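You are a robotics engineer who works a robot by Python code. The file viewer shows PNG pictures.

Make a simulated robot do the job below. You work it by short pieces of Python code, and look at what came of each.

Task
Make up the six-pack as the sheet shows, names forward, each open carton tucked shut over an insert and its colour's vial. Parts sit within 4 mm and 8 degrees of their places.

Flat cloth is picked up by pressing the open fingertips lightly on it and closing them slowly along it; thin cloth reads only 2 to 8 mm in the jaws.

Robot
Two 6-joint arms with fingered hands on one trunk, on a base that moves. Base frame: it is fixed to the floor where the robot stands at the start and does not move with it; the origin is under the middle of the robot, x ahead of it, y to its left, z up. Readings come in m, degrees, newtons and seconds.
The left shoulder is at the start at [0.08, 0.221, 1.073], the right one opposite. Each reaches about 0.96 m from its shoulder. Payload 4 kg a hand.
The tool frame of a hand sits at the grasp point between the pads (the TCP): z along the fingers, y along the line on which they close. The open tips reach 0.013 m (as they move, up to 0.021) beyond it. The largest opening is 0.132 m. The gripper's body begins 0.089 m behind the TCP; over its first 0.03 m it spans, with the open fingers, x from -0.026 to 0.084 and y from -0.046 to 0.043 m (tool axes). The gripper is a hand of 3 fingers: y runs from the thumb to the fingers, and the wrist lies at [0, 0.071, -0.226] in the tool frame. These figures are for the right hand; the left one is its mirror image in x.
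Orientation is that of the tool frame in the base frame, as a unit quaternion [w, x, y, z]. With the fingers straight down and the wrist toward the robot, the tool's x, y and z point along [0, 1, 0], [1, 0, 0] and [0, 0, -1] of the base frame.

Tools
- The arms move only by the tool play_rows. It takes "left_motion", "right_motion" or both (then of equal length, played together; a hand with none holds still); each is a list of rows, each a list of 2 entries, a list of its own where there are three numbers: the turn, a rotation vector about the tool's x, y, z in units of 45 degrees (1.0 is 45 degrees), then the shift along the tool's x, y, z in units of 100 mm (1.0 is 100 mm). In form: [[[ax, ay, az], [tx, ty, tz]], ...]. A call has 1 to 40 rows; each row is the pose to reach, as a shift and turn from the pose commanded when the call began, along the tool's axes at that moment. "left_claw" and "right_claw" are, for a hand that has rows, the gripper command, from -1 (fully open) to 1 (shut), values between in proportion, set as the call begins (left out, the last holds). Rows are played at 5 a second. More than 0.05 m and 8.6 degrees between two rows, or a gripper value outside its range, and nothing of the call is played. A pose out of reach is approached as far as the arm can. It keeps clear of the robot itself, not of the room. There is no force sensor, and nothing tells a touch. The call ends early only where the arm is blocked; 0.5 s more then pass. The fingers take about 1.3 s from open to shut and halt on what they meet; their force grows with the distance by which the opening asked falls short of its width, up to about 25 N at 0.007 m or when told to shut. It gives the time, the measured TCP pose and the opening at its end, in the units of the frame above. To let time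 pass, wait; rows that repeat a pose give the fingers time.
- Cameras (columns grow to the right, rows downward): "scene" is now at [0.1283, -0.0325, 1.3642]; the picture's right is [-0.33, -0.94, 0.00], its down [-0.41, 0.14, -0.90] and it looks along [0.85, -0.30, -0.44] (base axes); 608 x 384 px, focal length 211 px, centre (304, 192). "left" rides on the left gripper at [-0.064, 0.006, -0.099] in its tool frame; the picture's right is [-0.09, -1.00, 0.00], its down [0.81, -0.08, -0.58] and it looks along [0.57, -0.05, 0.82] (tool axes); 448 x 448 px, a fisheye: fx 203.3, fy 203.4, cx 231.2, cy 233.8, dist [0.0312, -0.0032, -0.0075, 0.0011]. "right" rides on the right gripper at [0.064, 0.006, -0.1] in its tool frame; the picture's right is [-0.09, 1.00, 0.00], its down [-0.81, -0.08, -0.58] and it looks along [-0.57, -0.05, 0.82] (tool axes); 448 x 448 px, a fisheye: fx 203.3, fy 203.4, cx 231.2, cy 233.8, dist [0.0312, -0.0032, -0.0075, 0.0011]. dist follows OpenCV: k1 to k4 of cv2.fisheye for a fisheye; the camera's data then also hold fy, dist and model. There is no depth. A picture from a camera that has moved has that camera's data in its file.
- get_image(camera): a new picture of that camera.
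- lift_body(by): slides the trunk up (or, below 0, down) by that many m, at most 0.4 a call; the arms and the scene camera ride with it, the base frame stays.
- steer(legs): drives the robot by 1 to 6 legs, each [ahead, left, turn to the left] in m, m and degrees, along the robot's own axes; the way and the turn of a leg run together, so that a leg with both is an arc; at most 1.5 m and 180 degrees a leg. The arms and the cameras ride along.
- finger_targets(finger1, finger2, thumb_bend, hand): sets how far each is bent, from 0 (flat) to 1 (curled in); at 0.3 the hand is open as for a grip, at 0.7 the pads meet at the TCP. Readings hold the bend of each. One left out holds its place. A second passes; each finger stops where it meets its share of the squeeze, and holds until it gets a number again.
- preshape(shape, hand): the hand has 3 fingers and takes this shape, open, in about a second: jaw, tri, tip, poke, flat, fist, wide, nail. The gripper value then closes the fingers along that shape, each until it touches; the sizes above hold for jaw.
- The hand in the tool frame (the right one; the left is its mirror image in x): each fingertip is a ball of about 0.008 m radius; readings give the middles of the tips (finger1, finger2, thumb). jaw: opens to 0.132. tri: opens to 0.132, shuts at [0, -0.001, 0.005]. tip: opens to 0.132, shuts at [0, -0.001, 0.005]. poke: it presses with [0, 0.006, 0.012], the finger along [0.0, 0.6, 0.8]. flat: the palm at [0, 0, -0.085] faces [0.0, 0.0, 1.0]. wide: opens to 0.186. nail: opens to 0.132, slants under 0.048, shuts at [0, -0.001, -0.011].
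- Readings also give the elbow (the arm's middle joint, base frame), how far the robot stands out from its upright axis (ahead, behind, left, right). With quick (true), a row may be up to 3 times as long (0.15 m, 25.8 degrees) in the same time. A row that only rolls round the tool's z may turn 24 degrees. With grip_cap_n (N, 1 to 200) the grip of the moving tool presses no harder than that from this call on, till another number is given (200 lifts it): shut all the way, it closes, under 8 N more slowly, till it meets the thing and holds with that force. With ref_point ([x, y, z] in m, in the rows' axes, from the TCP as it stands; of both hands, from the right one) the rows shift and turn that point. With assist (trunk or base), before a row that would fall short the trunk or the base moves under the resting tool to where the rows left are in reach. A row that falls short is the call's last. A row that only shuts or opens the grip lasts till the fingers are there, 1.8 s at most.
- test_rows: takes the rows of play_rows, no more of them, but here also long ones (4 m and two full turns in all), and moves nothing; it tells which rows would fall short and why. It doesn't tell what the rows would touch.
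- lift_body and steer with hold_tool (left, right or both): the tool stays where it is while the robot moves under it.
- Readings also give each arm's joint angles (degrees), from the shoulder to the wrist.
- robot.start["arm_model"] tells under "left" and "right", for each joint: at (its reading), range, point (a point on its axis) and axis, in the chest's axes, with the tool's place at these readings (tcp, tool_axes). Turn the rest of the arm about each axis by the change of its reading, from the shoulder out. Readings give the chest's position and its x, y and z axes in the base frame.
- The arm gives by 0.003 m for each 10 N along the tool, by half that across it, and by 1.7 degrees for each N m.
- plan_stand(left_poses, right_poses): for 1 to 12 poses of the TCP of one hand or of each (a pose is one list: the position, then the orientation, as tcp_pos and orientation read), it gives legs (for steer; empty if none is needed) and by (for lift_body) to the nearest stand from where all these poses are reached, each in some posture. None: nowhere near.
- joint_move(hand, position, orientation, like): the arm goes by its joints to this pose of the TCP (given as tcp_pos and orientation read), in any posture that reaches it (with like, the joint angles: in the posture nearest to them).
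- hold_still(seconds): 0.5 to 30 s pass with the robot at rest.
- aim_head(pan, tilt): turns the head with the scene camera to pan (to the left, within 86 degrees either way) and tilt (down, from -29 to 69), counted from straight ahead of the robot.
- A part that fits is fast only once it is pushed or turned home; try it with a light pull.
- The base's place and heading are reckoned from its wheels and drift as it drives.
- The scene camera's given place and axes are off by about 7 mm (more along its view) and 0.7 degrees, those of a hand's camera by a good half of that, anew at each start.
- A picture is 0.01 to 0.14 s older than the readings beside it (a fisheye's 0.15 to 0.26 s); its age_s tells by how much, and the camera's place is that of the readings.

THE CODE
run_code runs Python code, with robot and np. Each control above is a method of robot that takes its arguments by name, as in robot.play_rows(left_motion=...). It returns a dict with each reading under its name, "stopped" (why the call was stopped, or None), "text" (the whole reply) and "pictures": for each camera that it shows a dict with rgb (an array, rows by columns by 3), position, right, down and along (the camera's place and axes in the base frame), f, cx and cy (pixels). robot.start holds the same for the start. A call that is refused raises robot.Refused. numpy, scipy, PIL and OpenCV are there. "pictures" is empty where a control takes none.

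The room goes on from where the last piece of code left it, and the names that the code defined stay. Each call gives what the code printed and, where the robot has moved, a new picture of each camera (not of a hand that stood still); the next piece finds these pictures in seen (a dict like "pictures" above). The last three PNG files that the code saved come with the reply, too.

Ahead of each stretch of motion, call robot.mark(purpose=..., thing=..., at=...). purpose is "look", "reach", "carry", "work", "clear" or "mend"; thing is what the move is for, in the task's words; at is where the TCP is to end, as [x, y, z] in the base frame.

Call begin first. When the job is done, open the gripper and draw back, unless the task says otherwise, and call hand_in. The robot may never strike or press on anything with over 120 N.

Request:
begin()

```text
The code runs in /workdir/runs/start0.
time: 0.0
left_tcp_pos: [0.7265, 0.221, 0.5416]
left_orientation: [0.175, 0.685, 0.685, 0.175]
left_width: 0.1319
left_shape: jaw
left_bend: [0.3, 0.3, 0.3]
left_fingertips: [[-0.0121, 0.0742, 0.0047], [0.012, 0.0738, 0.0046], [0.0004, -0.075, 0.0044]]
left_joint angles: [0.0, 37.0, 0.0, 56.1, 0.0, -104.3, 0.0]
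left_elbow: [0.3369, 0.2201, 0.7962]
right_tcp_pos: [0.2737, -0.2015, 1.1259]
right_orientation: [-0.001, 0.707, 0.707, 0.0]
right_width: 0.1319
right_shape: jaw
right_bend: [0.3, 0.3, 0.3]
right_fingertips: [[0.0115, 0.0741, 0.0055], [-0.0121, 0.0737, 0.0056], [-0.0006, -0.0742, 0.0041]]
right_joint angles: [-4.2, 77.3, 0.0, 128.2, -3.0, 114.7, 2.0]
right_elbow: [0.4553, -0.1936, 1.0287]
trunk travel left (down, up): [-0.325, 0.515]
robot x, y, heading: [-0.0008, 0.0039, 0.2]
stands out: [0.807, 0.29, 0.293, 0.298]
chest position: [0.0039, 0.0005, 1.0723]
chest axes: [[1.0, 0.0, -0.0034], [0.0, 1.0, -0.0001], [0.0034, 0.0001, 1.0]]
head pan, tilt: [-19.2, 25.8]
at 0 s; pictures: scene, right, left
```

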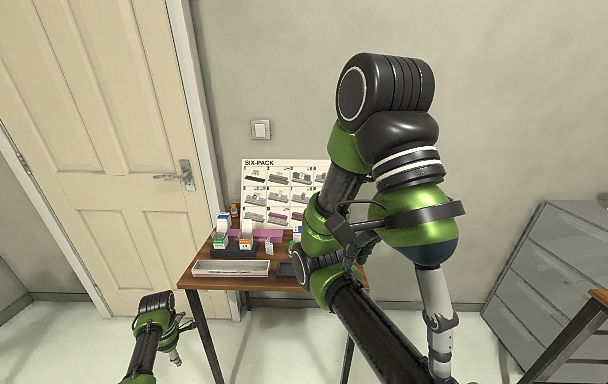

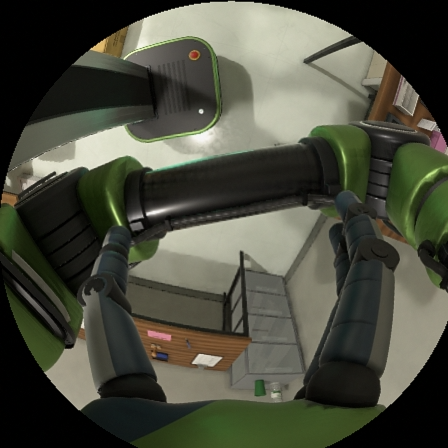

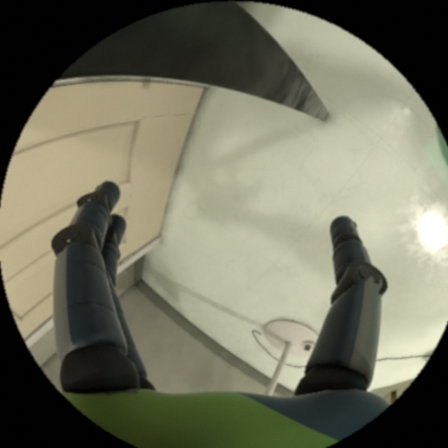

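```python
import numpy as np, cv2, json
from PIL import Image
print(robot.start.keys())
for k,v in robot.start.items():
    if k not in('pictures','text'): print(k, v)
p=robot.start['pictures']['scene']
print({k:v for k,v in p.items() if k!='rgb'})
im=Image.fromarray(p['rgb']).crop((170,140,390,300)).resize((1320,960),Image.LANCZOS); im.save('a.png')
```

```text
dict_keys(['stopped', 'text', 'time', 'left_tcp_pos', 'left_orientation', 'left_width', 'left_shape', 'left_bend', 'left_fingertips', 'left_joint angles', 'left_elbow', 'right_tcp_pos', 'right_orientation', 'right_width', 'right_shape', 'right_bend', 'right_fingertips', 'right_joint angles', 'right_elbow', 'trunk travel left (down, up)', 'robot x, y, heading', 'stands out', 'chest position', 'chest axes', 'head pan, tilt', 'pictures', 'arm_model'])
stopped None
time 0.0
left_tcp_pos [0.7265, 0.221, 0.5416]
left_orientation [0.175, 0.685, 0.685, 0.175]
left_width 0.1319
left_shape jaw
left_bend [0.3, 0.3, 0.3]
left_fingertips [[-0.0121, 0.0742, 0.0047], [0.012, 0.0738, 0.0046], [0.0004, -0.075, 0.0044]]
left_joint angles [0.0, 37.0, 0.0, 56.1, 0.0, -104.3, 0.0]
left_elbow [0.3369, 0.2201, 0.7962]
right_tcp_pos [0.2737, -0.2015, 1.1259]
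right_orientation [-0.001, 0.707, 0.707, 0.0]
right_width 0.1319
right_shape jaw
right_bend [0.3, 0.3, 0.3]
right_fingertips [[0.0115, 0.0741, 0.0055], [-0.0121, 0.0737, 0.0056], [-0.0006, -0.0742, 0.0041]]
right_joint angles [-4.2, 77.3, 0.0, 128.2, -3.0, 114.7, 2.0]
right_elbow [0.4553, -0.1936, 1.0287]
trunk travel left (down, up) [-0.325, 0.515]
robot x, y, heading [-0.0008, 0.0039, 0.2]
stands out [0.807, 0.29, 0.293, 0.298]
chest position [0.0039, 0.0005, 1.0723]
chest axes [[1.0, 0.0, -0.0034], [0.0, 1.0, -0.0001], [0.0034, 0.0001, 1.0]]
head pan, tilt [-19.2, 25.8]
arm_model {'left': {'at': [0.0, 36.96, 0.0, 56.12, 0.0, -104.31, 0.01], 'range': [[-107.0, 107.0], [-66.0, 124.0], [0.0, 0.0], [2.0, 147.0], [-164.0, 164.0], [-115.0, 115.0], [-172.0, 172.0]], 'point': [[0.0761, 0.2207, 0.104], [0.0764, 0.2207, 0.0004], [0.1443, 0.2207, -0.0892], [0.3331, 0.2208, -0.2755], [0.4446, 0.2208, -0.3072], [0.6767, 0.2208, -0.2939], [0.6633, 0.2208, -0.3626]], 'axis': [[-0.0034, -0.0001, 1.0], [0.0001, -1.0, -0.0001], [0.0, 0.0, 0.0], [0.0001, -1.0, -0.0001], [-0.9984, 0.0, -0.0572], [0.0001, -1.0, -0.0001], [0.1914, -0.0001, 0.9815]], 'slides': [False, False, False, False, False, False, False], 'tcp': [0.7242, 0.2208, -0.5255], 'tool_axes': [[-0.0001, 1.0, 0.0001], [0.8749, 0.0001, 0.4843], [0.4843, 0.0002, -0.8749]]}, 'right': {'at': [-4.24, 77.26, 0.0, 128.2, -2.98, 114.71, 2.01], 'range': [[-107.0, 107.0], [-66.0, 124.0], [0.0, 0.0], [2.0, 147.0], [-164.0, 164.0], [-115.0, 115.0], [-172.0, 172.0]], 'point': [[0.0761, -0.2209, 0.104], [0.0764, -0.2209, 0.0004], [0.1859, -0.2128, -0.0241], [0.4497, -0.1933, -0.044], [0.4365, -0.1942, 0.0711], [0.3361, -0.2016, 0.2807], [0.2914, -0.2016, 0.2268]], 'axis': [[0.0034, 0.0001, -1.0], [0.0739, -0.9973, 0.0002], [0.0, 0.0, 0.0], [0.0739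, -0.9973, 0.0002], [-0.4318, -0.0319, 0.9014], [0.0271, -0.9994, -0.0224], [-0.6384, -0.0001, -0.7697]], 'slides': [False, False, False, False, False, False, False], 'tcp': [0.2667, -0.2016, 0.0547], 'tool_axes': [[-0.0001, 1.0, 0.0], [1.0, 0.0001, 0.0057], [0.0057, 0.0, -1.0]]}}
{'position': array([ 0.1283, -0.0325,  1.3642]), 'right': array([-0.3286, -0.9445,  0.0012]), 'down': array([-0.414 ,  0.1429, -0.899 ]), 'along': array([ 0.8489, -0.2959, -0.438 ]), 'f': 211.4, 'cx': 304.0, 'cy': 192.0, 'age_s': 0.044}
at 0 s; pictures: a.png
```

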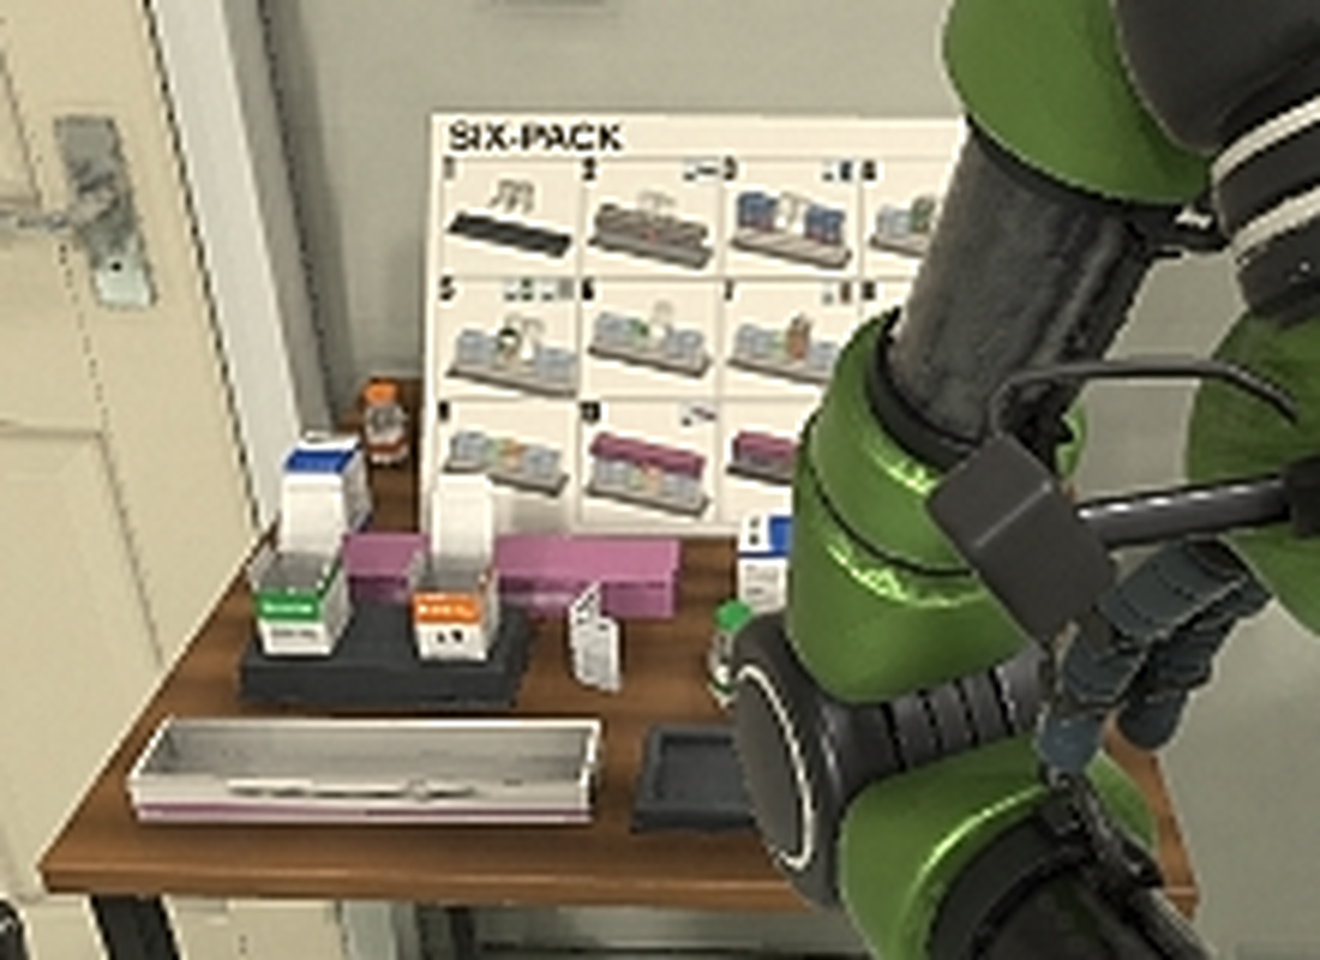

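```python
from scipy.spatial.transform import Rotation as Rot
np.set_printoptions(precision=4,suppress=True,linewidth=160)
FX,FY,CX,CY=203.3,203.4,231.2,233.8
DIST=np.array([0.0312,-0.0032,-0.0075,0.0011])
def camR(p): return np.array([p['right'],p['down'],p['along']]).T
def ray(p,u,v):
    if 'dist' in p:
        x=(u-p['cx'])/p['f']; y=(v-p['cy'])/p.get('fy',p['f'])
        td=np.hypot(x,y); th=td; k=p['dist']
        for i in range(20):
            f=th*(1+k[0]*th**2+k[1]*th**4+k[2]*th**6+k[3]*th**8)-td
            df=1+3*k[0]*th**2+5*k[1]*th**4+7*k[2]*th**6+9*k[3]*th**8
            th-=f/df
        s=np.sin(th)/max(td,1e-9)
        d=np.array([x*s,y*s,np.cos(th)])
    else:
        d=np.array([(u-p['cx'])/p['f'],(v-p['cy'])/p['f'],1.])
    d=camR(p)@d
    return d/np.linalg.norm(d)
def hit(p,u,v,z):
    d=ray(p,u,v); o=np.array(p['position'])
    return o+d*(z-o[2])/d[2]
def proj(p,X):
    X=np.atleast_2d(np.array(X,float))
    c=(X-np.array(p['position']))@camR(p)
    if 'dist' in p:
        r=np.hypot(c[:,0],c[:,1]); th=np.arctan2(r,c[:,2]); k=p['dist']
        td=th*(1+k[0]*th**2+k[1]*th**4+k[2]*th**6+k[3]*th**8)
        s=td/np.maximum(r,1e-12)
        return np.stack([p['cx']+p['f']*c[:,0]*s,p['cy']+p.get('fy',p['f'])*c[:,1]*s],1)
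    return np.stack([p['cx']+p['f']*c[:,0]/c[:,2],p['cy']+p['f']*c[:,1]/c[:,2]],1)
S0=robot.start['pictures']['scene']
print({k:v for k,v in robot.start['pictures']['right'].items() if k!='rgb'})
for z in (0.7,0.75,0.8,0.85):
    print(z,[hit(S0,*uv,z)[:2] for uv in [(177,284.5),(369,288),(232,203),(283,229)]])
# floor: wall base, leg
for uv in [(250,303),(300,304),(480,310),(40,300)]:
    print(uv,hit(S0,*uv,0))
R0=robot.start['pictures']['right']
print(hit(R0,305,62,0))
Image.fromarray(R0['rgb']).resize((1344,1344),Image.LANCZOS).save('b.png')
Image.fromarray(S0['rgb']).resize((1824,1152),Image.LANCZOS).save('a.png')
```

```text
{'position': array([ 0.2808, -0.1381,  1.2248]), 'right': array([ 0.9957, -0.0923, -0.0006]), 'down': array([-0.075 , -0.8137,  0.5764]), 'along': array([-0.0537, -0.5739, -0.8171]), 'f': 203.3, 'cx': 231.2, 'cy': 233.8, 'fy': 203.4, 'dist': array([ 0.0312, -0.0032, -0.0075,  0.0011]), 'model': 'fisheye', 'age_s': 0.249}
0.7 [array([0.8189, 0.2341]), array([ 0.5679, -0.4419]), array([1.4141, 0.013 ]), array([ 1.0308, -0.23  ])]
0.75 [array([0.7669, 0.2141]), array([ 0.5348, -0.4111]), array([1.3173, 0.0096]), array([ 0.9628, -0.2151])]
0.8 [array([0.7149, 0.194 ]), array([ 0.5017, -0.3803]), array([1.2205, 0.0061]), array([ 0.8949, -0.2003])]
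0.85 [array([0.6629, 0.1739]), array([ 0.4686, -0.3495]), array([1.1237, 0.0027]), array([ 0.827 , -0.1854])]
(250, 303) [ 1.2005 -0.0019  0.    ]
(300, 304) [ 1.0769 -0.3344 -0.    ]
(480, 310) [ 0.6285 -1.4892  0.    ]
(40, 300) [1.7186 1.4195 0.    ]
[0.7178 0.1297 0.    ]
at 0 s; pictures: b.png, a.png
```

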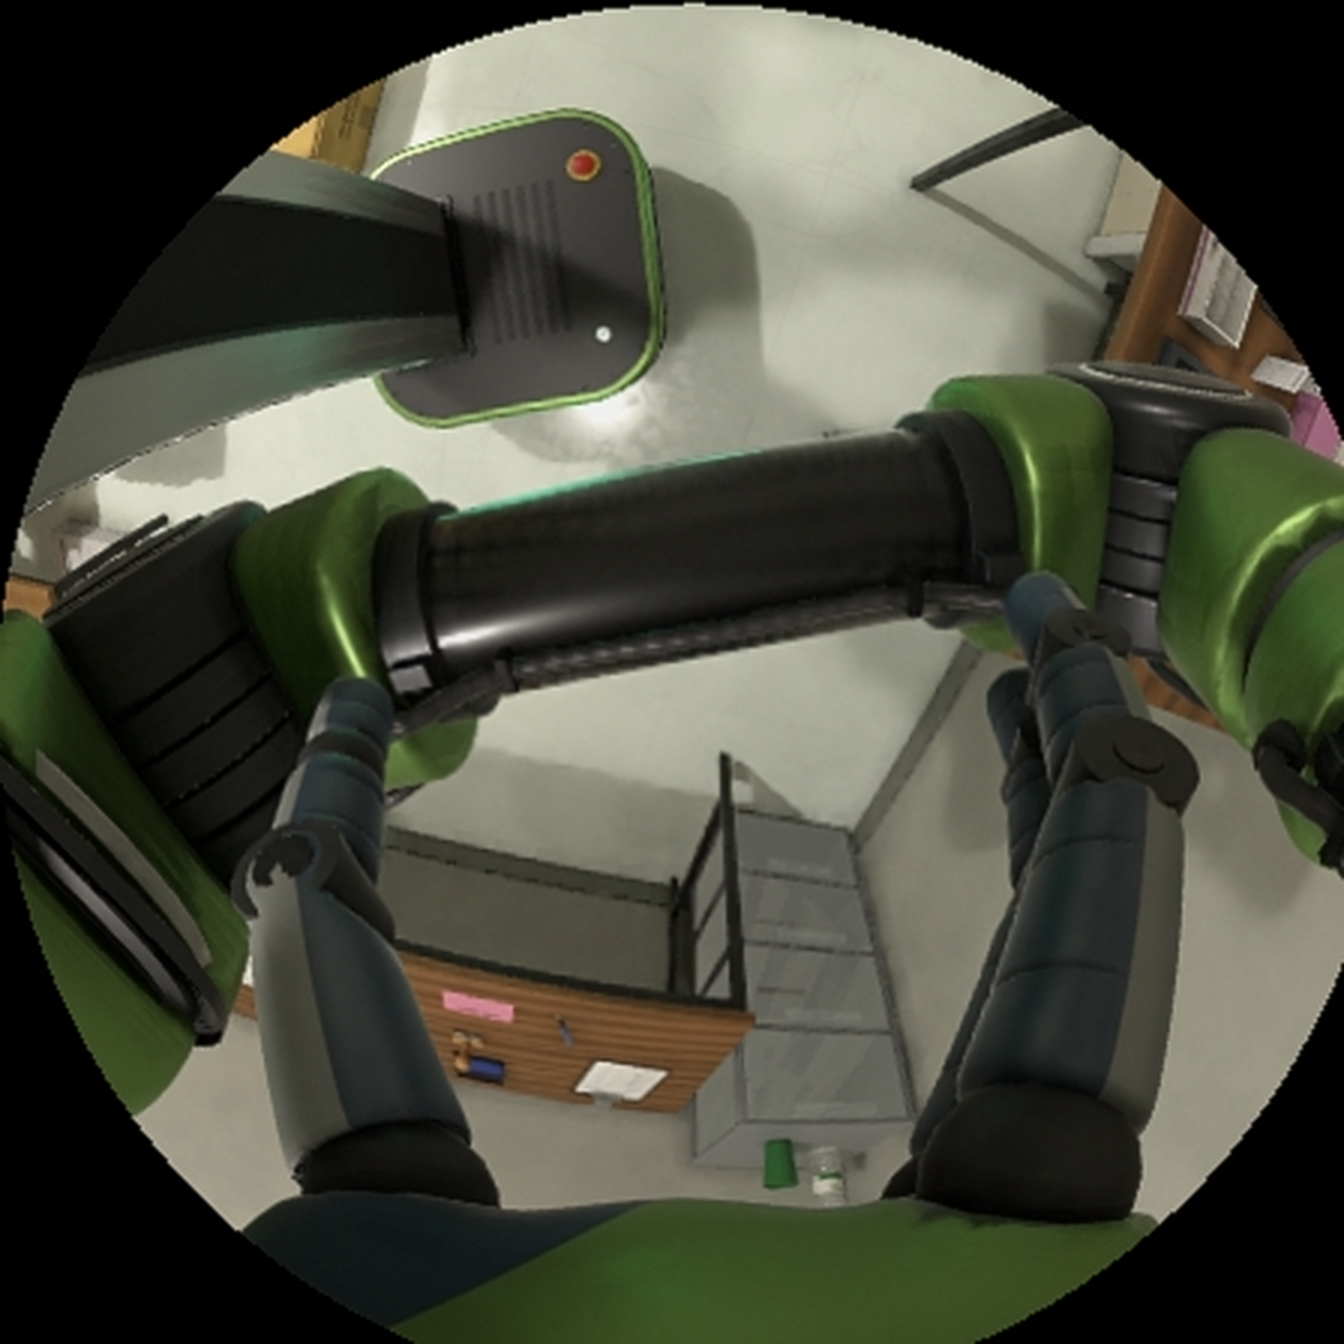

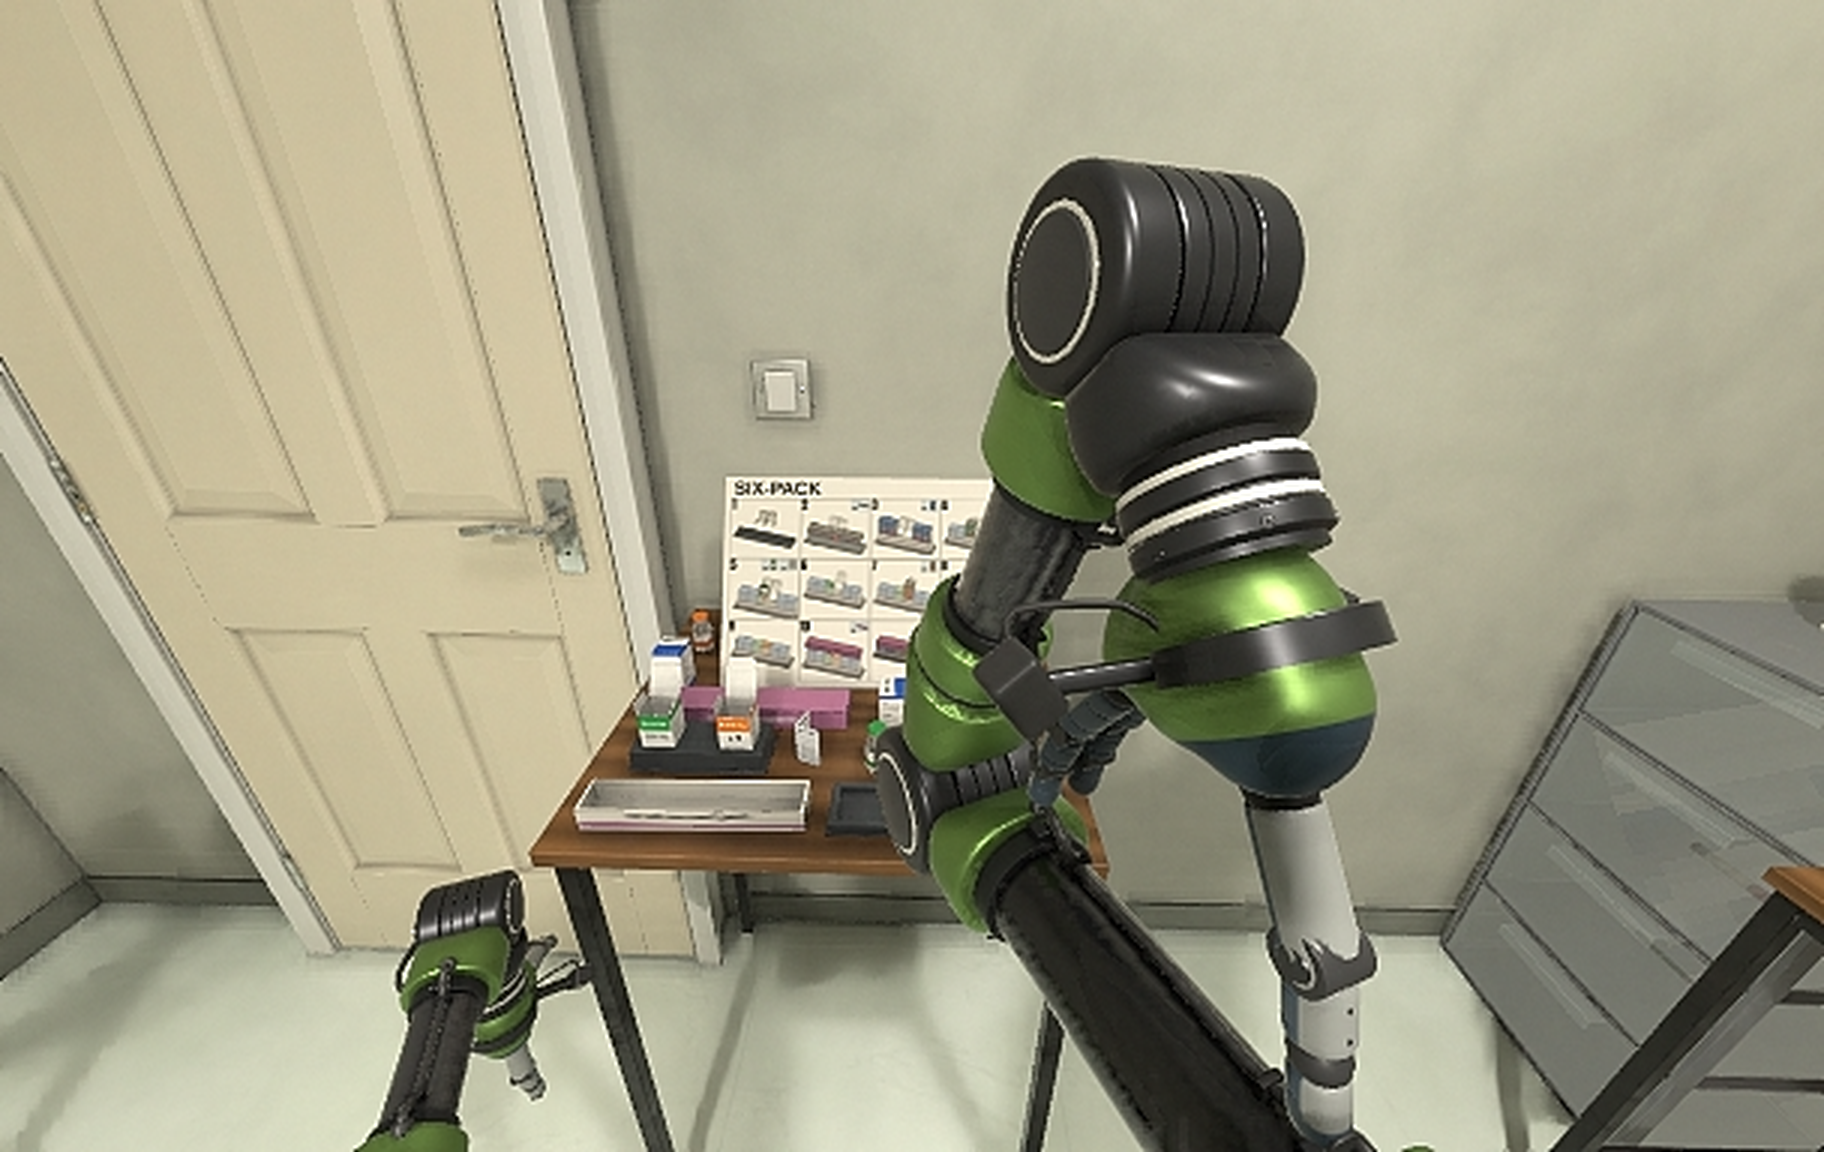

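```python
AM=robot.start['arm_model']
def q2R(q): return Rot.from_quat([q[1],q[2],q[3],q[0]]).as_matrix()
def R2q(R):
    q=Rot.from_matrix(R).as_quat(); q=np.array([q[3],q[0],q[1],q[2]])
    return q if q[0]>=0 else -q
def rv(v): return Rot.from_rotvec(v).as_matrix()
def Rz(a): return rv([0,0,np.radians(a)])
def Ry(a): return rv([0,np.radians(a),0])
def Rx(a): return rv([np.radians(a),0,0])
IDX=[0,1,3,4,5,6]
def fk(h,q,full=False):
    m=AM[h]; R=np.eye(3); t=np.zeros(3); pts=[]; axs=[]
    for i in range(7):
        p=np.array(m['point'][i]); a=np.array(m['axis'][i])
        pts.append(R@p+t); axs.append(R@a)
        if i==2: continue
        a=a/np.linalg.norm(a)
        Ri=rv(a*np.radians(q[i]-m['at'][i]))
        t=R@(p-Ri@p)+t; R=R@Ri
    P=R@np.array(m['tcp'])+t; T=R@np.array(m['tool_axes']).T
    if full: return P,T,np.array(pts),np.array(axs)
    return P,T
def ik(h,P,T,q0,it=60):
    q=np.array(q0,float); lo=np.array(AM[h]['range'])[:,0]; hi=np.array(AM[h]['range'])[:,1]
    for k in range(it):
        p,t,pts,axs=fk(h,q,True)
        e=np.r_[P-p,0.3*Rot.from_matrix(T@t.T).as_rotvec()]
        if np.linalg.norm(e)<1e-4: break
        J=np.array([np.r_[np.cross(axs[i],p-pts[i]),0.3*axs[i]] for i in IDX]).T
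        dq=J.T@np.linalg.solve(J@J.T+1e-4*np.eye(6),e)
        n=np.abs(dq).max()
        if n>0.4: dq*=0.4/n
        q[IDX]+=np.degrees(dq); q=np.clip(q,lo,hi)
    return q,np.linalg.norm(e)
def margin(h,q):
    r=np.array(AM[h]['range']); return min(min(q[i]-r[i,0],r[i,1]-q[i]) for i in IDX)
def iks(h,P,T):
    out=[]
    for q5 in(-100,0,100):
      for q6 in(-70,70):
        for q7 in(-100,0,100):
            q,e=ik(h,P,T,[0,30,0,60,q5,q6,q7],40)
            if e<1e-3 and not any(np.abs(q-o).max()<3 for o in out): out.append(q)
    return out
def toolR(yaw,tilt=0,roll=0):
    # fingers down, tool y along heading 'yaw'; tilt: z leans toward +y
    return Rz(yaw)@np.array([[0,1,0],[1,0,0],[0,0,-1.]]).T@Rx(-tilt)@Ry(roll)
for h in('left','right'):
    print(h,fk(h,AM[h]['at']))
for cz in (1.07,1.2,1.35):
  for yaw in(0,-45,-90,45,90,135,-135):
    print(cz,yaw,[np.round(q[IDX]).astype(int).tolist() for q in iks('right',np.array([0.55,-0.05,0.86-cz]),toolR(yaw))])
```

```text
left (array([ 0.7242,  0.2208, -0.5255]), array([[-0.0001,  0.8749,  0.4843],
       [ 1.    ,  0.0001,  0.0002],
       [ 0.0001,  0.4843, -0.8749]]))
right (array([ 0.2667, -0.2016,  0.0547]), array([[-0.0001,  1.    ,  0.0057],
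       [ 1.    ,  0.0001,  0.    ],
       [ 0.    ,  0.0057, -1.    ]]))
1.07 0 []
1.07 -45 []
1.07 -90 []
1.07 45 []
1.07 90 []
1.07 135 []
1.07 -135 []
1.2 0 []
1.2 -45 []
1.2 -90 [[-12, 27, 105, 44, -115, 127], [-12, 27, 105, -136, 115, -53]]
1.2 45 []
1.2 90 []
1.2 135 [[-28, 26, 106, -41, -112, -131], [-28, 26, 106, 139, 112, 49]]
1.2 -135 [[-16, 22, 114, 18, -99, 160], [-16, 22, 114, -162, 99, -20]]
1.35 0 []
1.35 -45 []
1.35 -90 [[-12, 17, 92, 39, -98, 112], [-12, 17, 92, -141, 98, -68]]
1.35 45 []
1.35 90 []
1.35 135 [[-28, 16, 94, -38, -95, -116], [-28, 16, 94, 142, 95, 64]]
1.35 -135 [[-16, 11, 101, -161, 77, -27], [-16, 11, 101, 19, -77, 153]]
at 0 s; pictures: none, as the robot has not moved
```

```python
import time
t0=time.time()
for cz in (1.25,1.4,1.55):
 for x in (0.35,0.5,0.65):
  print('--- chest',cz,'x',x)
  for yaw in(0,-45,-90,-135,180,135,90):
    print('  ',yaw,[np.round(q[IDX]).astype(int).tolist() for q in iks('right',np.array([x,0.0,0.86-cz]),toolR(yaw))])
print(time.time()-t0)
```

```text
--- chest 1.25 x 0.35
   0 []
   -45 []
   -90 [[-29, 0, 134, 36, -108, 139], [-29, 0, 134, -144, 108, -41]]
   -135 []
   180 [[-48, -2, 136, -29, -103, -147], [-48, -2, 136, 151, 103, 33]]
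   135 []
   90 []
--- chest 1.25 x 0.5
   0 []
   -45 []
   -90 [[-20, 18, 109, 39, -107, 129], [-20, 18, 109, -141, 107, -51]]
   -135 [[-25, 13, 117, 13, -92, 165]]
   180 [[-32, 14, 115, -20, -94, -156], [-32, 14, 115, 160, 94, 24]]
   135 [[-36, 20, 107, -43, -112, -121], [-36, 20, 107, 137, 112, 59]]
   90 []
--- chest 1.25 x 0.65
   0 []
   -45 []
   -90 [[-15, 39, 75, 39, -99, 116], [-15, 39, 75, -141, 99, -64]]
   -135 [[-18, 32, 86, -163, 82, -24], [-18, 32, 86, 17, -82, 156]]
   180 [[-24, 32, 87, -15, -82, -159]]
   135 [[-27, 38, 76, -38, -98, -119], [-27, 38, 76, 142, 98, 61]]
   90 []
--- chest 1.4 x 0.35
   0 []
   -45 [[-28, -2, 108, 42, -114, 88], [-28, -2, 108, -138, 114, -92]]
   -90 [[-29, -10, 116, 34, -85, 123], [-29, -10, 116, -146, 85, -57]]
   -135 [[-38, -15, 121, 5, -66, 172]]
   180 [[-48, -12, 118, -29, -79, -134], [-48, -12, 118, 151, 78, 46]]
   135 [[-51, -4, 111, -42, -106, -97], [-51, -4, 111, 138, 106, 83]]
   90 []
--- chest 1.4 x 0.5
   0 []
   -45 [[-20, 19, 81, 40, -114, 77], [-20, 19, 81, -140, 114, -103]]
   -90 [[-20, 11, 93, 37, -89, 114], [-20, 11, 93, -143, 89, -66]]
   -135 [[-25, 5, 100, 14, -68, 159]]
   180 [[-32, 6, 99, -21, -71, -147], [-32, 6, 99, 159, 71, 33]]
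   135 [[-36, 13, 91, -39, -95, -105], [-36, 13, 91, 141, 95, 75]]
   90 []
--- chest 1.4 x 0.65
   0 []
   -45 [[-15, 54, 21, 34, -96, 57], [-15, 62, 4, 34, -89, 53], [-15, 54, 21, -146, 96, -123]]
   -90 [[-15, 36, 55, 39, -81, 102], [-15, 36, 55, -141, 81, -78]]
   -135 [[-18, 27, 69, -161, 61, -31], [-18, 27, 69, 19, -61, 149]]
   180 [[-24, 27, 69, -17, -60, -153], [-24, 27, 69, 163, 60, 27]]
   135 [[-27, 35, 56, -38, -80, -105], [-27, 35, 56, 142, 80, 75]]
   90 [[-27, 52, 25, -35, -97, -61], [-27, 52, 25, 145, 97, 119]]
--- chest 1.55 x 0.35
   0 [[-33, 6, 74, 22, -114, 36], [-33, 6, 74, -158, 114, -144]]
   -45 [[-28, -1, 82, 38, -94, 71], [-28, -1, 82, -142, 94, -109]]
   -90 [[-29, -9, 90, 38, -65, 107], [-29, -9, 90, -142, 65, -73]]
   -135 [[-38, -14, 94, 7, -41, 169]]
   180 [[-48, -11, 92, -34, -57, -119], [-48, -11, 92, 146, 57, 61]]
   135 [[-51, -3, 84, -40, -87, -80], [-51, -3, 84, 140, 87, 100]]
   90 [[-47, 5, 76, -28, -110, -46], [-47, 5, 76, 152, 110, 134]]
--- chest 1.55 x 0.5
   0 [[-24, 35, 29, 16, -101, 22]]
   -45 [[-20, 24, 48, 36, -92, 60], [-20, 24, 48, -144, 92, -120]]
   -90 [[-20, 13, 65, 41, -68, 97], [-20, 13, 65, -139, 68, -83]]
   -135 [[-25, 6, 73, -161, 43, -30], [-25, 6, 73, 19, -43, 150]]
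   180 [[-32, 7, 72, -27, -48, -135], [-32, 7, 72, 153, 48, 45]]
   135 [[-36, 15, 62, -41, -74, -88], [-36, 15, 62, 139, 74, 92]]
   90 [[-35, 27, 44, -32, -95, -51], [-35, 27, 44, 148, 95, 129]]
--- chest 1.55 x 0.65
   0 []
   -45 []
   -90 []
   -135 [[-18, 42, 16, -140, 27, -58], [-18, 42, 16, 40, -27, 122]]
   180 [[-24, 40, 20, -35, -27, -129], [-24, 40, 20, 145, 27, 51]]
   135 []
   90 []
37.07519030570984
at 0 s; pictures: none, as the robot has not moved
```

```python
from scipy.spatial.transform import Slerp
ST={'r':robot.start}
CMD={}
def meas(h,r=None):
    r=r or ST['r']; return np.array(r[h+'_tcp_pos'],float),q2R(r[h+'_orientation'])
def sync(r,hs=('left','right')):
    ST['r']=r
    for h in hs: CMD[h]=meas(h,r)
sync(robot.start)
def ang(A,B): return np.degrees(np.linalg.norm(Rot.from_matrix(A.T@B).as_rotvec()))
def path(start,wps,step=0.04,astep=7.5,n=None,ease=True,blend=0):
    poses=[start]+[(np.array(p,float),R) for p,R in wps]
    L=[max(np.linalg.norm(b[0]-a[0])/step,ang(a[1],b[1])/astep,1e-6) for a,b in zip(poses,poses[1:])]
    cum=np.r_[0,np.cumsum(L)]; tot=cum[-1]
    if n is None: n=max(1,int(np.ceil(tot))+(1 if ease and tot>1.5 else 0))
    w=np.ones(n)
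    if ease and n>=3: w[0]=0.6; w[-1]=0.4
    s=np.cumsum(w)/w.sum()*tot
    sl=Slerp(cum,Rot.from_matrix([p[1] for p in poses]))
    PP=np.array([p[0] for p in poses])
    f=lambda x:np.array([np.interp(x,cum,PP[:,k]) for k in range(3)])
    out=[]
    for x in s:
        x=min(x,tot); b=min(blend,x,tot-x)
        P=f(x) if b<=0 else np.mean([f(y) for y in np.linspace(x-b,x+b,9)],0)
        out.append((P,sl([x]).as_matrix()[0]))
    return out
def torows(start,poses):
    P0,R0=start
    return [[(np.degrees(Rot.from_matrix(R0.T@R).as_rotvec())/45).tolist(),((R0.T@(P-P0))/0.1).tolist()] for P,R in poses]
def brief(r,hs=('left','right')):
    print('t',r['time'],'stopped',r['stopped'],'chest',r.get('chest position'))
    for h in hs:
        P,R=meas(h,r)
        e=(P-CMD[h][0])*1000
        print(' ',h,P,'err mm',np.round(e,1),'deg %.1f'%ang(R,CMD[h][1]),'w',r[h+'_width'],'q',r[h+'_joint angles'])
def play(left=None,right=None,**kw):
    ps={h:p for h,p in(('left',left),('right',right)) if p}
    n=max(len(p) for p in ps.values())
    for h in ps: ps[h]=list(ps[h])+[ps[h][-1]]*(n-len(ps[h]))
    for i in range(0,n,40):
        a={h+'_motion':torows(CMD[h],p[i:i+40]) for h,p in ps.items()}
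        r=robot.play_rows(**a,**kw); ST['r']=r
        for h,p in ps.items(): CMD[h]=p[i:i+40][-1]
        if r['stopped']:
            brief(r,ps.keys()); print(r['text'][:600]); sync(r,ps.keys()); return r
    brief(r,ps.keys()); return r
def test(left=None,right=None):
    ps={h:p for h,p in(('left',left),('right',right)) if p}
    n=max(len(p) for p in ps.values())
    for h in ps: ps[h]=list(ps[h])+[ps[h][-1]]*(n-len(ps[h]))
    r=robot.test_rows(**{h+'_motion':torows(CMD[h],p[:40]) for h,p in ps.items()})
    print(r['text']); return r
def chest(r=None):
    r=r or ST['r']; return np.array(r['chest position']),np.array(r['chest axes']).T
def track(h,poses,q0=None,show=True,ch=None):
    c,C=ch or chest(); q=np.array(ST['r'][h+'_joint angles'] if q0 is None else q0,float); out=[]
    for P,R in poses:
        q,e=ik(h,C.T@(P-c),C.T@R,q); out.append((q.copy(),e))
        if show: print(np.round(P,3),np.round(q[IDX]).astype(int),'e %.4f'%e,'margin %.0f'%margin(h,q))
    return out
P0,R0_=CMD['left']
pl=path(CMD['left'],[([0.60,0.27,0.55],R0_),([0.40,0.38,0.66],toolR(90,15))],blend=1)
track('left',pl); test(left=pl)
print(hit(S0,590,290,0.75),hit(S0,480,314,0),hit(S0,545,200,0.7))
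```

```text
[0.705 0.229 0.543] [   1   33   63    0 -107   -1] e 0.0000 margin 8
[0.669 0.243 0.545] [   2   26   74    0 -112   -2] e 0.0000 margin 3
[0.633 0.257 0.548] [   4   20   83   -1 -115   -4] e 0.0015 margin 0
[0.603 0.27  0.552] [   6   16   90   -1 -115   -5] e 0.0203 margin 0
[0.582 0.28  0.56 ] [   7   14   95    1 -115    1] e 0.0427 margin 0
[0.566 0.288 0.568] [   8   13   99    4 -115    9] e 0.0633 margin 0
[0.55  0.297 0.577] [   9   11  102    6 -115   16] e 0.0822 margin 0
[0.534 0.306 0.586] [  11   10  106    9 -115   24] e 0.0991 margin 0
[0.518 0.315 0.595] [  12   10  109   13 -115   31] e 0.1140 margin 0
[0.502 0.324 0.604] [  14    9  112   16 -115   39] e 0.1268 margin 0
[0.486 0.332 0.612] [  16    8  115   19 -115   47] e 0.1376 margin 0
[0.47  0.341 0.621] [  18    8  117   22 -115   55] e 0.1464 margin 0
[0.454 0.35  0.63 ] [  21    8  120   26 -115   62] e 0.1535 margin 0
[0.438 0.359 0.639] [  23    7  122   29 -115   70] e 0.1593 margin 0
[0.422 0.368 0.648] [  26    7  124   32 -115   77] e 0.1641 margin 0
[0.406 0.376 0.656] [  28    7  126   35 -115   85] e 0.1680 margin 0
[0.4  0.38 0.66] [  30    8  126   36 -115   87] e 0.1695 margin 0
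left hand would fall short: row 4, 5, 6, 7, 8, 9, 10, 11, 12, 13, 14, 15, 16, 17 (row 4: joint 5 at its end (1 is at the shoulder); short by 0.03 m and 1.0 degrees; the last pose is in reach with the trunk moved by 0.15 m; with assist the robot looks for a place from which the rows are in reach)
left fingertips at the last pose, as now bent (base frame): [[0.412, 0.453, 0.676], [0.388, 0.453, 0.676], [0.4, 0.308, 0.638]]
[ 0.2812 -1.1178  0.75  ] [ 0.6084 -1.4594  0.    ] [ 0.7755 -1.962   0.7   ]
at 0 s; pictures: scene
```

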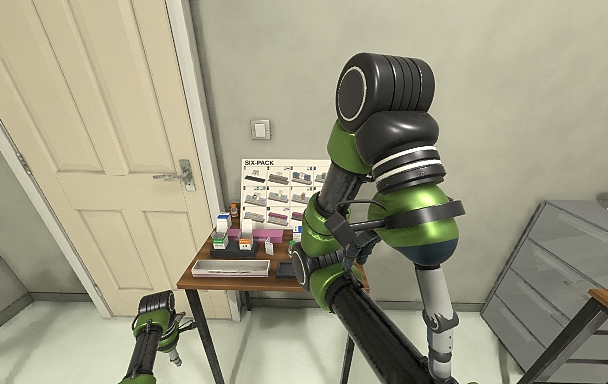

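```python
def jpath(h,qs,n,q0=None):
    c,C=chest(); q0=np.array(ST['r'][h+'_joint angles'] if q0 is None else q0,float)
    Q=np.array([q0]+[np.array(q,float) for q in qs])
    d=np.r_[0,np.cumsum(np.abs(np.diff(Q,axis=0)).max(1))]
    w=np.ones(n); w[0]=.6; w[-1]=.4; s=np.cumsum(w)/w.sum()*d[-1]
    out=[]
    for x in s:
        q=np.array([np.interp(x,d,Q[:,k]) for k in range(7)]); P,T=fk(h,q); out.append((c+C@P,C@T))
    return out
def steps(start,ps):
    a=[start]+ps
    return max(np.linalg.norm(y[0]-x[0]) for x,y in zip(a,a[1:])),max(ang(x[1],y[1]) for x,y in zip(a,a[1:]))
qL=[22,0,0,112,30,-88,105]
pl=jpath('left',[[8,18,0,82,5,-102,15],qL],20)
for P,R in pl: print(P,R[:,2],R[:,1])
print(steps(CMD['left'],pl)); test(left=pl)
print(fk('right',qL))
```

```text
[0.7187 0.2343 0.5399] [ 0.5008  0.0226 -0.8653] [0.8638 0.0508 0.5013]
[0.7033 0.2553 0.5336] [ 0.5284  0.0618 -0.8467] [0.8362 0.1343 0.5317]
[0.6851 0.2751 0.5295] [ 0.5511  0.1025 -0.8281] [0.8004 0.2157 0.5593]
[0.6645 0.2935 0.5274] [ 0.5687  0.1441 -0.8098] [0.7567 0.2942 0.5838]
[0.6482 0.3086 0.5284] [ 0.5769  0.1891 -0.7947] [0.7041 0.378  0.6011]
[0.6422 0.3196 0.5316] [ 0.5698  0.2373 -0.7868] [0.6396 0.473  0.6059]
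[0.6351 0.3299 0.5346] [ 0.5554  0.2817 -0.7824] [0.5657 0.5617 0.6037]
[0.6268 0.3392 0.5375] [ 0.5345  0.321  -0.7818] [0.4834 0.6427 0.5944]
[0.6176 0.3476 0.5402] [ 0.5081  0.3545 -0.785 ] [0.394  0.7148 0.5778]
[0.6076 0.3548 0.5427] [ 0.4772  0.3812 -0.7918] [0.2987 0.777  0.5541]
[0.597  0.3607 0.5451] [ 0.4427  0.4005 -0.8023] [0.1991 0.8285 0.5234]
[0.5858 0.3654 0.5473] [ 0.4058  0.4117 -0.816 ] [0.0967 0.8684 0.4863]
[0.5743 0.3686 0.5494] [ 0.3676  0.4145 -0.8325] [-0.0072  0.8964  0.4432]
[0.5626 0.3704 0.5516] [ 0.3293  0.4087 -0.8512] [-0.1109  0.912   0.3949]
[0.5509 0.3708 0.5539] [ 0.292   0.394  -0.8715] [-0.2131  0.9151  0.3423]
[0.5394 0.3697 0.5564] [ 0.2566  0.3706 -0.8927] [-0.3123  0.9058  0.2863]
[0.528  0.3673 0.5592] [ 0.2241  0.3386 -0.9138] [-0.4073  0.8844  0.2278]
[0.5171 0.3634 0.5624] [ 0.1954  0.2986 -0.9342] [-0.4969  0.8514  0.1682]
[0.5067 0.3583 0.5662] [ 0.1712  0.2509 -0.9527] [-0.5801  0.8073  0.1084]
[0.5026 0.3559 0.5679] [ 0.1629  0.2299 -0.9595] [-0.6114  0.7868  0.0847]
(np.float64(0.02770884447304852), np.float64(7.076437291798109))
every row is in reach
left fingertips at the last pose, as now bent (base frame): [[0.468, 0.422, 0.574], [0.449, 0.408, 0.568], [0.55, 0.298, 0.559]]
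(array([ 0.5005, -0.3554, -0.5026]), array([[ 0.7733, -0.6118,  0.1663],
       [-0.573 , -0.7867, -0.2298],
       [ 0.2714,  0.0824, -0.9589]]))
at 0 s; pictures: scene
```

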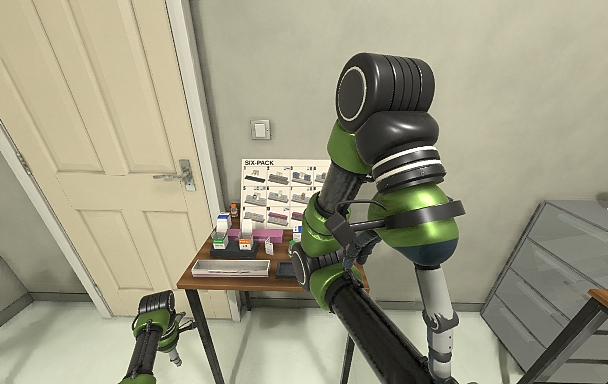

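```python
qL=[20,3,0,127,32,-95,95]
pl=jpath('left',[[9,18,0,85,6,-102,15],qL],19)
print(steps(CMD['left'],pl),pl[-1])
robot.mark(purpose='reach',thing='six-pack parts on the table',at=pl[-1][0].tolist())
r=play(left=pl)
if not r['stopped']:
    robot.mark(purpose='reach',thing='six-pack parts on the table',at=(pl[-1][0]+[0,0,0.34]).tolist())
    r=robot.lift_body(by=0.34); sync(r); brief(r)
```

```text
(np.float64(0.025326434292472385), np.float64(6.972968834166714)) (array([0.5371, 0.3471, 0.6959]), array([[-0.7772, -0.4328,  0.4568],
       [-0.3125,  0.8956,  0.3167],
       [-0.5462,  0.1033, -0.8313]]))
t 4.7 stopped None chest [0.0028, -0.0007, 1.0721]
  left [0.538  0.3469 0.6969] err mm [ 0.9 -0.2  1. ] deg 0.3 w 0.1319 q [20.0, 3.0, 0.0, 127.5, 31.8, -95.1, 95.1]
t 9.4 stopped None chest [0.0029, 0.0007, 1.4107]
  left [0.5378 0.347  1.0368] err mm [0. 0. 0.] deg 0.0 w 0.1319 q [20.1, 3.1, 0.0, 127.8, 31.9, -95.6, 95.3]
  right [ 0.2743 -0.2026  1.4637] err mm [0. 0. 0.] deg 0.0 w 0.1319 q [-4.2, 77.4, 0.0, 128.0, -2.9, 114.7, 2.0]
at 9 s; pictures: scene, right, left
```

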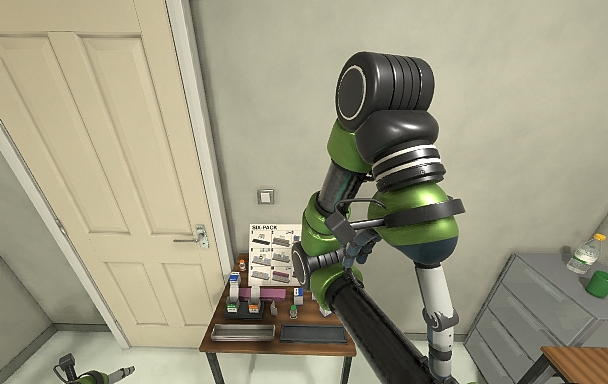

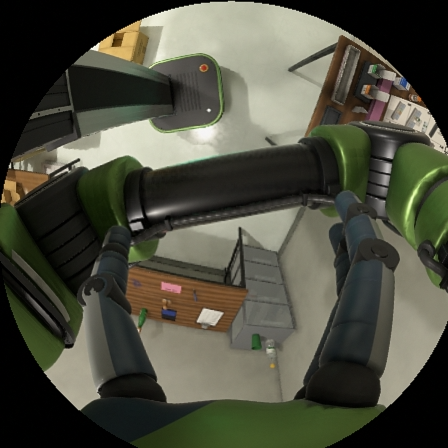

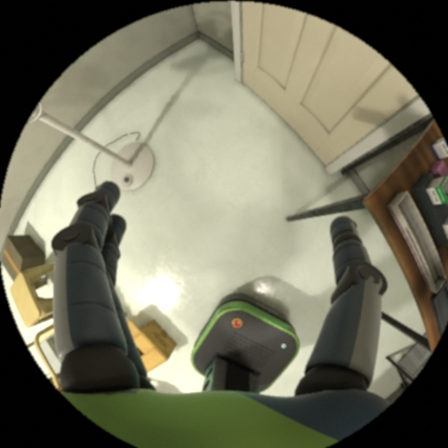

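```python
S1=seen['scene']; L1=seen['left']; R1=seen['right']
def tri(obs):
    A=np.zeros((3,3)); b=np.zeros(3)
    for p,u,v in obs:
        d=ray(p,u,v); M=np.eye(3)-np.outer(d,d); A+=M; b+=M@np.array(p['position'])
    X=np.linalg.solve(A,b)
    return X,[np.round(proj(p,X)[0]-[u,v],1).tolist() for p,u,v in obs]
print(tri([(S0,177,284.5),(S1,199,348.5),(L1,363,201)]))
print(tri([(S0,369,288),(S1,356,352)]))
print(tri([(S0,242,159),(S1,249.5,223.5)]))
print(tri([(S0,234,204),(S1,242.5,260)]))
def crop(p,box,s,name,grid=0):
    a=p['rgb'] if isinstance(p,dict) else p
    x0,y0,x1,y1=box
    im=np.array(Image.fromarray(a).crop(box).resize((int((x1-x0)*s),int((y1-y0)*s)),Image.BICUBIC))
    if grid:
        for x in range(-(-x0//grid)*grid,x1,grid):
            X=int((x-x0+.5)*s); cv2.line(im,(X,0),(X,10),(255,0,0),1); cv2.putText(im,str(x),(X+2,22),0,0.45,(255,0,0),1)
        for y in range(-(-y0//grid)*grid,y1,grid):
            Y=int((y-y0+.5)*s); cv2.line(im,(0,Y),(10,Y),(255,0,0),1); cv2.putText(im,str(y),(12,Y+4),0,0.45,(255,0,0),1)
    if name: Image.fromarray(im).save(name)
    return im
crop(S1,(190,215,370,365),7,'a.png',10)
```

```text
(array([0.6876, 0.1841, 0.8312]), [[-0.7, -1.1], [1.1, -0.9], [-2.7, 1.4]])
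(array([ 0.4829, -0.3611,  0.8298]), [[-0.4, -0.1], [0.4, 0.2]])
(array([ 1.066 , -0.0682,  1.0876]), [[-0.6, 0.0], [0.5, -0.1]])
(array([ 1.0378, -0.0063,  0.8877]), [[-0.4, 0.1], [0.4, -0.1]])
at 9 s; pictures: a.png
```

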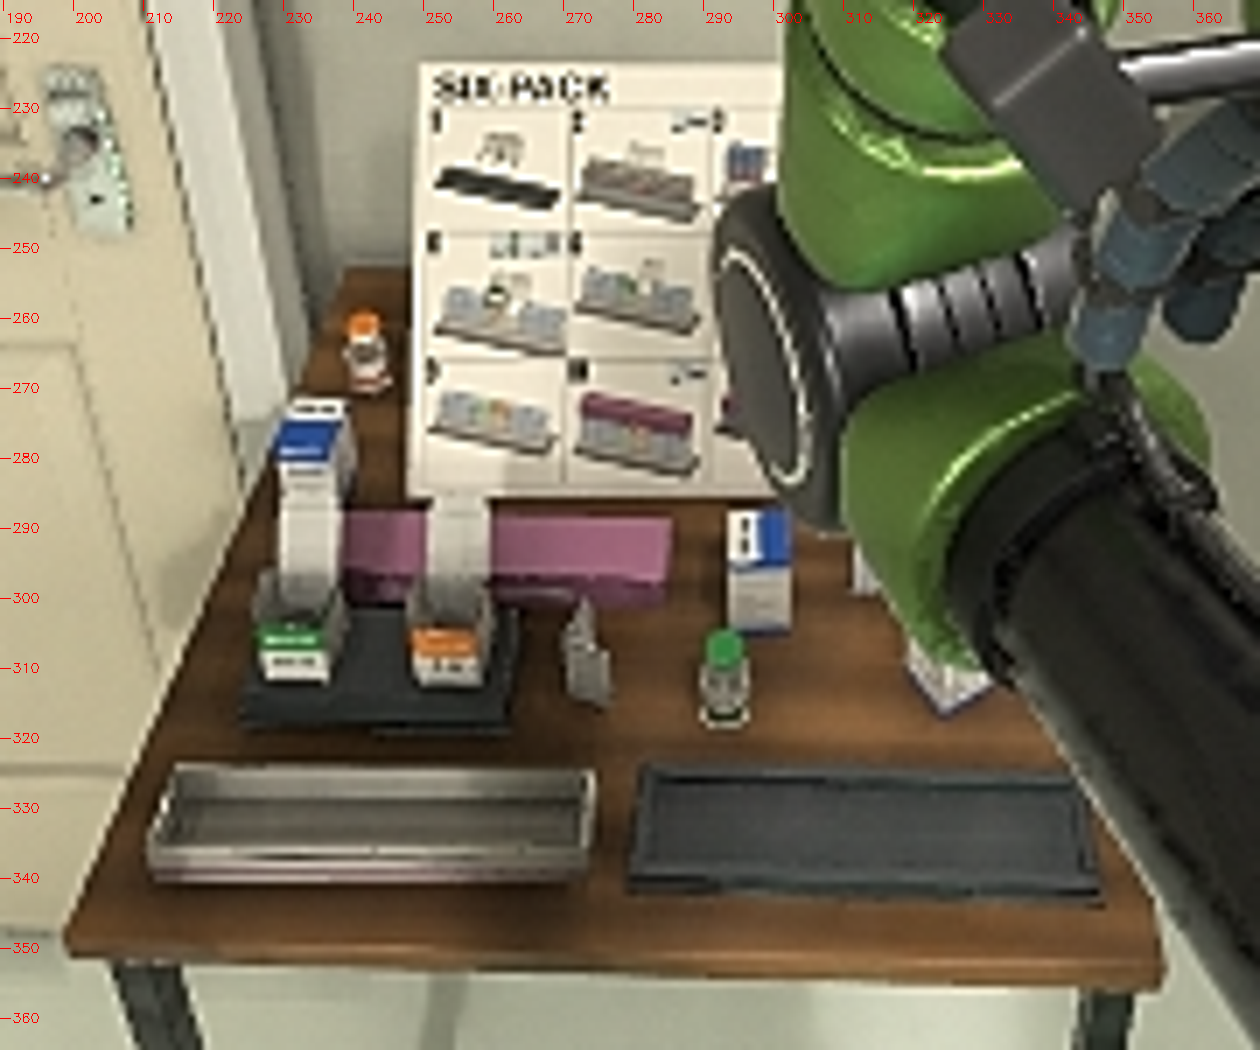

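```python
c,C=chest()
qR=[24,5,0,127,32,-95,95]
P,T=fk('right',qR); P=c+C@P; T=C@T
print(P)
robot.mark(purpose='reach',thing='six-pack parts on the table',at=P.tolist())
r=robot.joint_move(hand='right',position=P.tolist(),orientation=R2q(T).tolist(),like=qR); sync(r); brief(r); print(r['text'][:300])
```

```text
[ 0.5383 -0.3828  1.0515]
t 16.0 stopped None chest [0.002, -0.0009, 1.4102]
  left [0.5376 0.3476 1.0387] err mm [0. 0. 0.] deg 0.0 w 0.1319 q [20.0, 3.2, 0.0, 127.8, 31.9, -95.6, 95.3]
  right [ 0.5395 -0.3822  1.05  ] err mm [0. 0. 0.] deg 0.0 w 0.1319 q [24.1, 4.7, 0.0, 127.7, 32.1, -95.1, 95.1]
time: 16.0
left_tcp_pos: [0.5376, 0.3476, 1.0387]
left_orientation: [0.268, -0.199, 0.935, 0.115]
left_width: 0.1319
left_shape: jaw
left_bend: [0.3, 0.3, 0.3]
left_fingertips: [[-0.0121, 0.0742, 0.0047], [0.012, 0.0738, 0.0046], [0.0004, -0.075, 0.0044]]
left_joint angles: [20.0, 3.2, 0.0, 127.8, 3
at 16 s; pictures: scene, right
```

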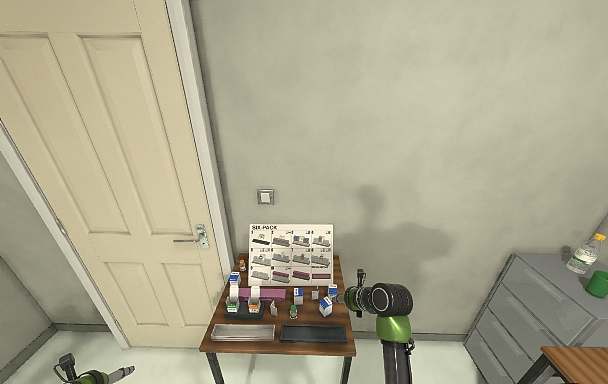

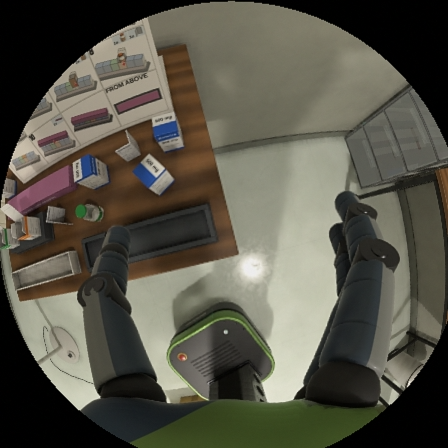

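```python
S2=seen['scene']; R2=seen['right']
crop(S2,(190,215,370,365),7,'a.png',10)
crop(R2,(0,10,260,310),5,'b.png',20)
print(tri([(S0,369,288),(S1,356,352),(R2,238,254.5)]))
print(tri([(S2,339,255),(R2,186,44)]))
```

```text
(array([ 0.4949, -0.3756,  0.8051]), [[0.2, 1.0], [1.3, -0.9], [-2.9, 0.6]])
(array([ 0.9765, -0.5554,  0.8167]), [[0.8, -0.9], [-1.6, 2.1]])
at 16 s; pictures: a.png, b.png
```

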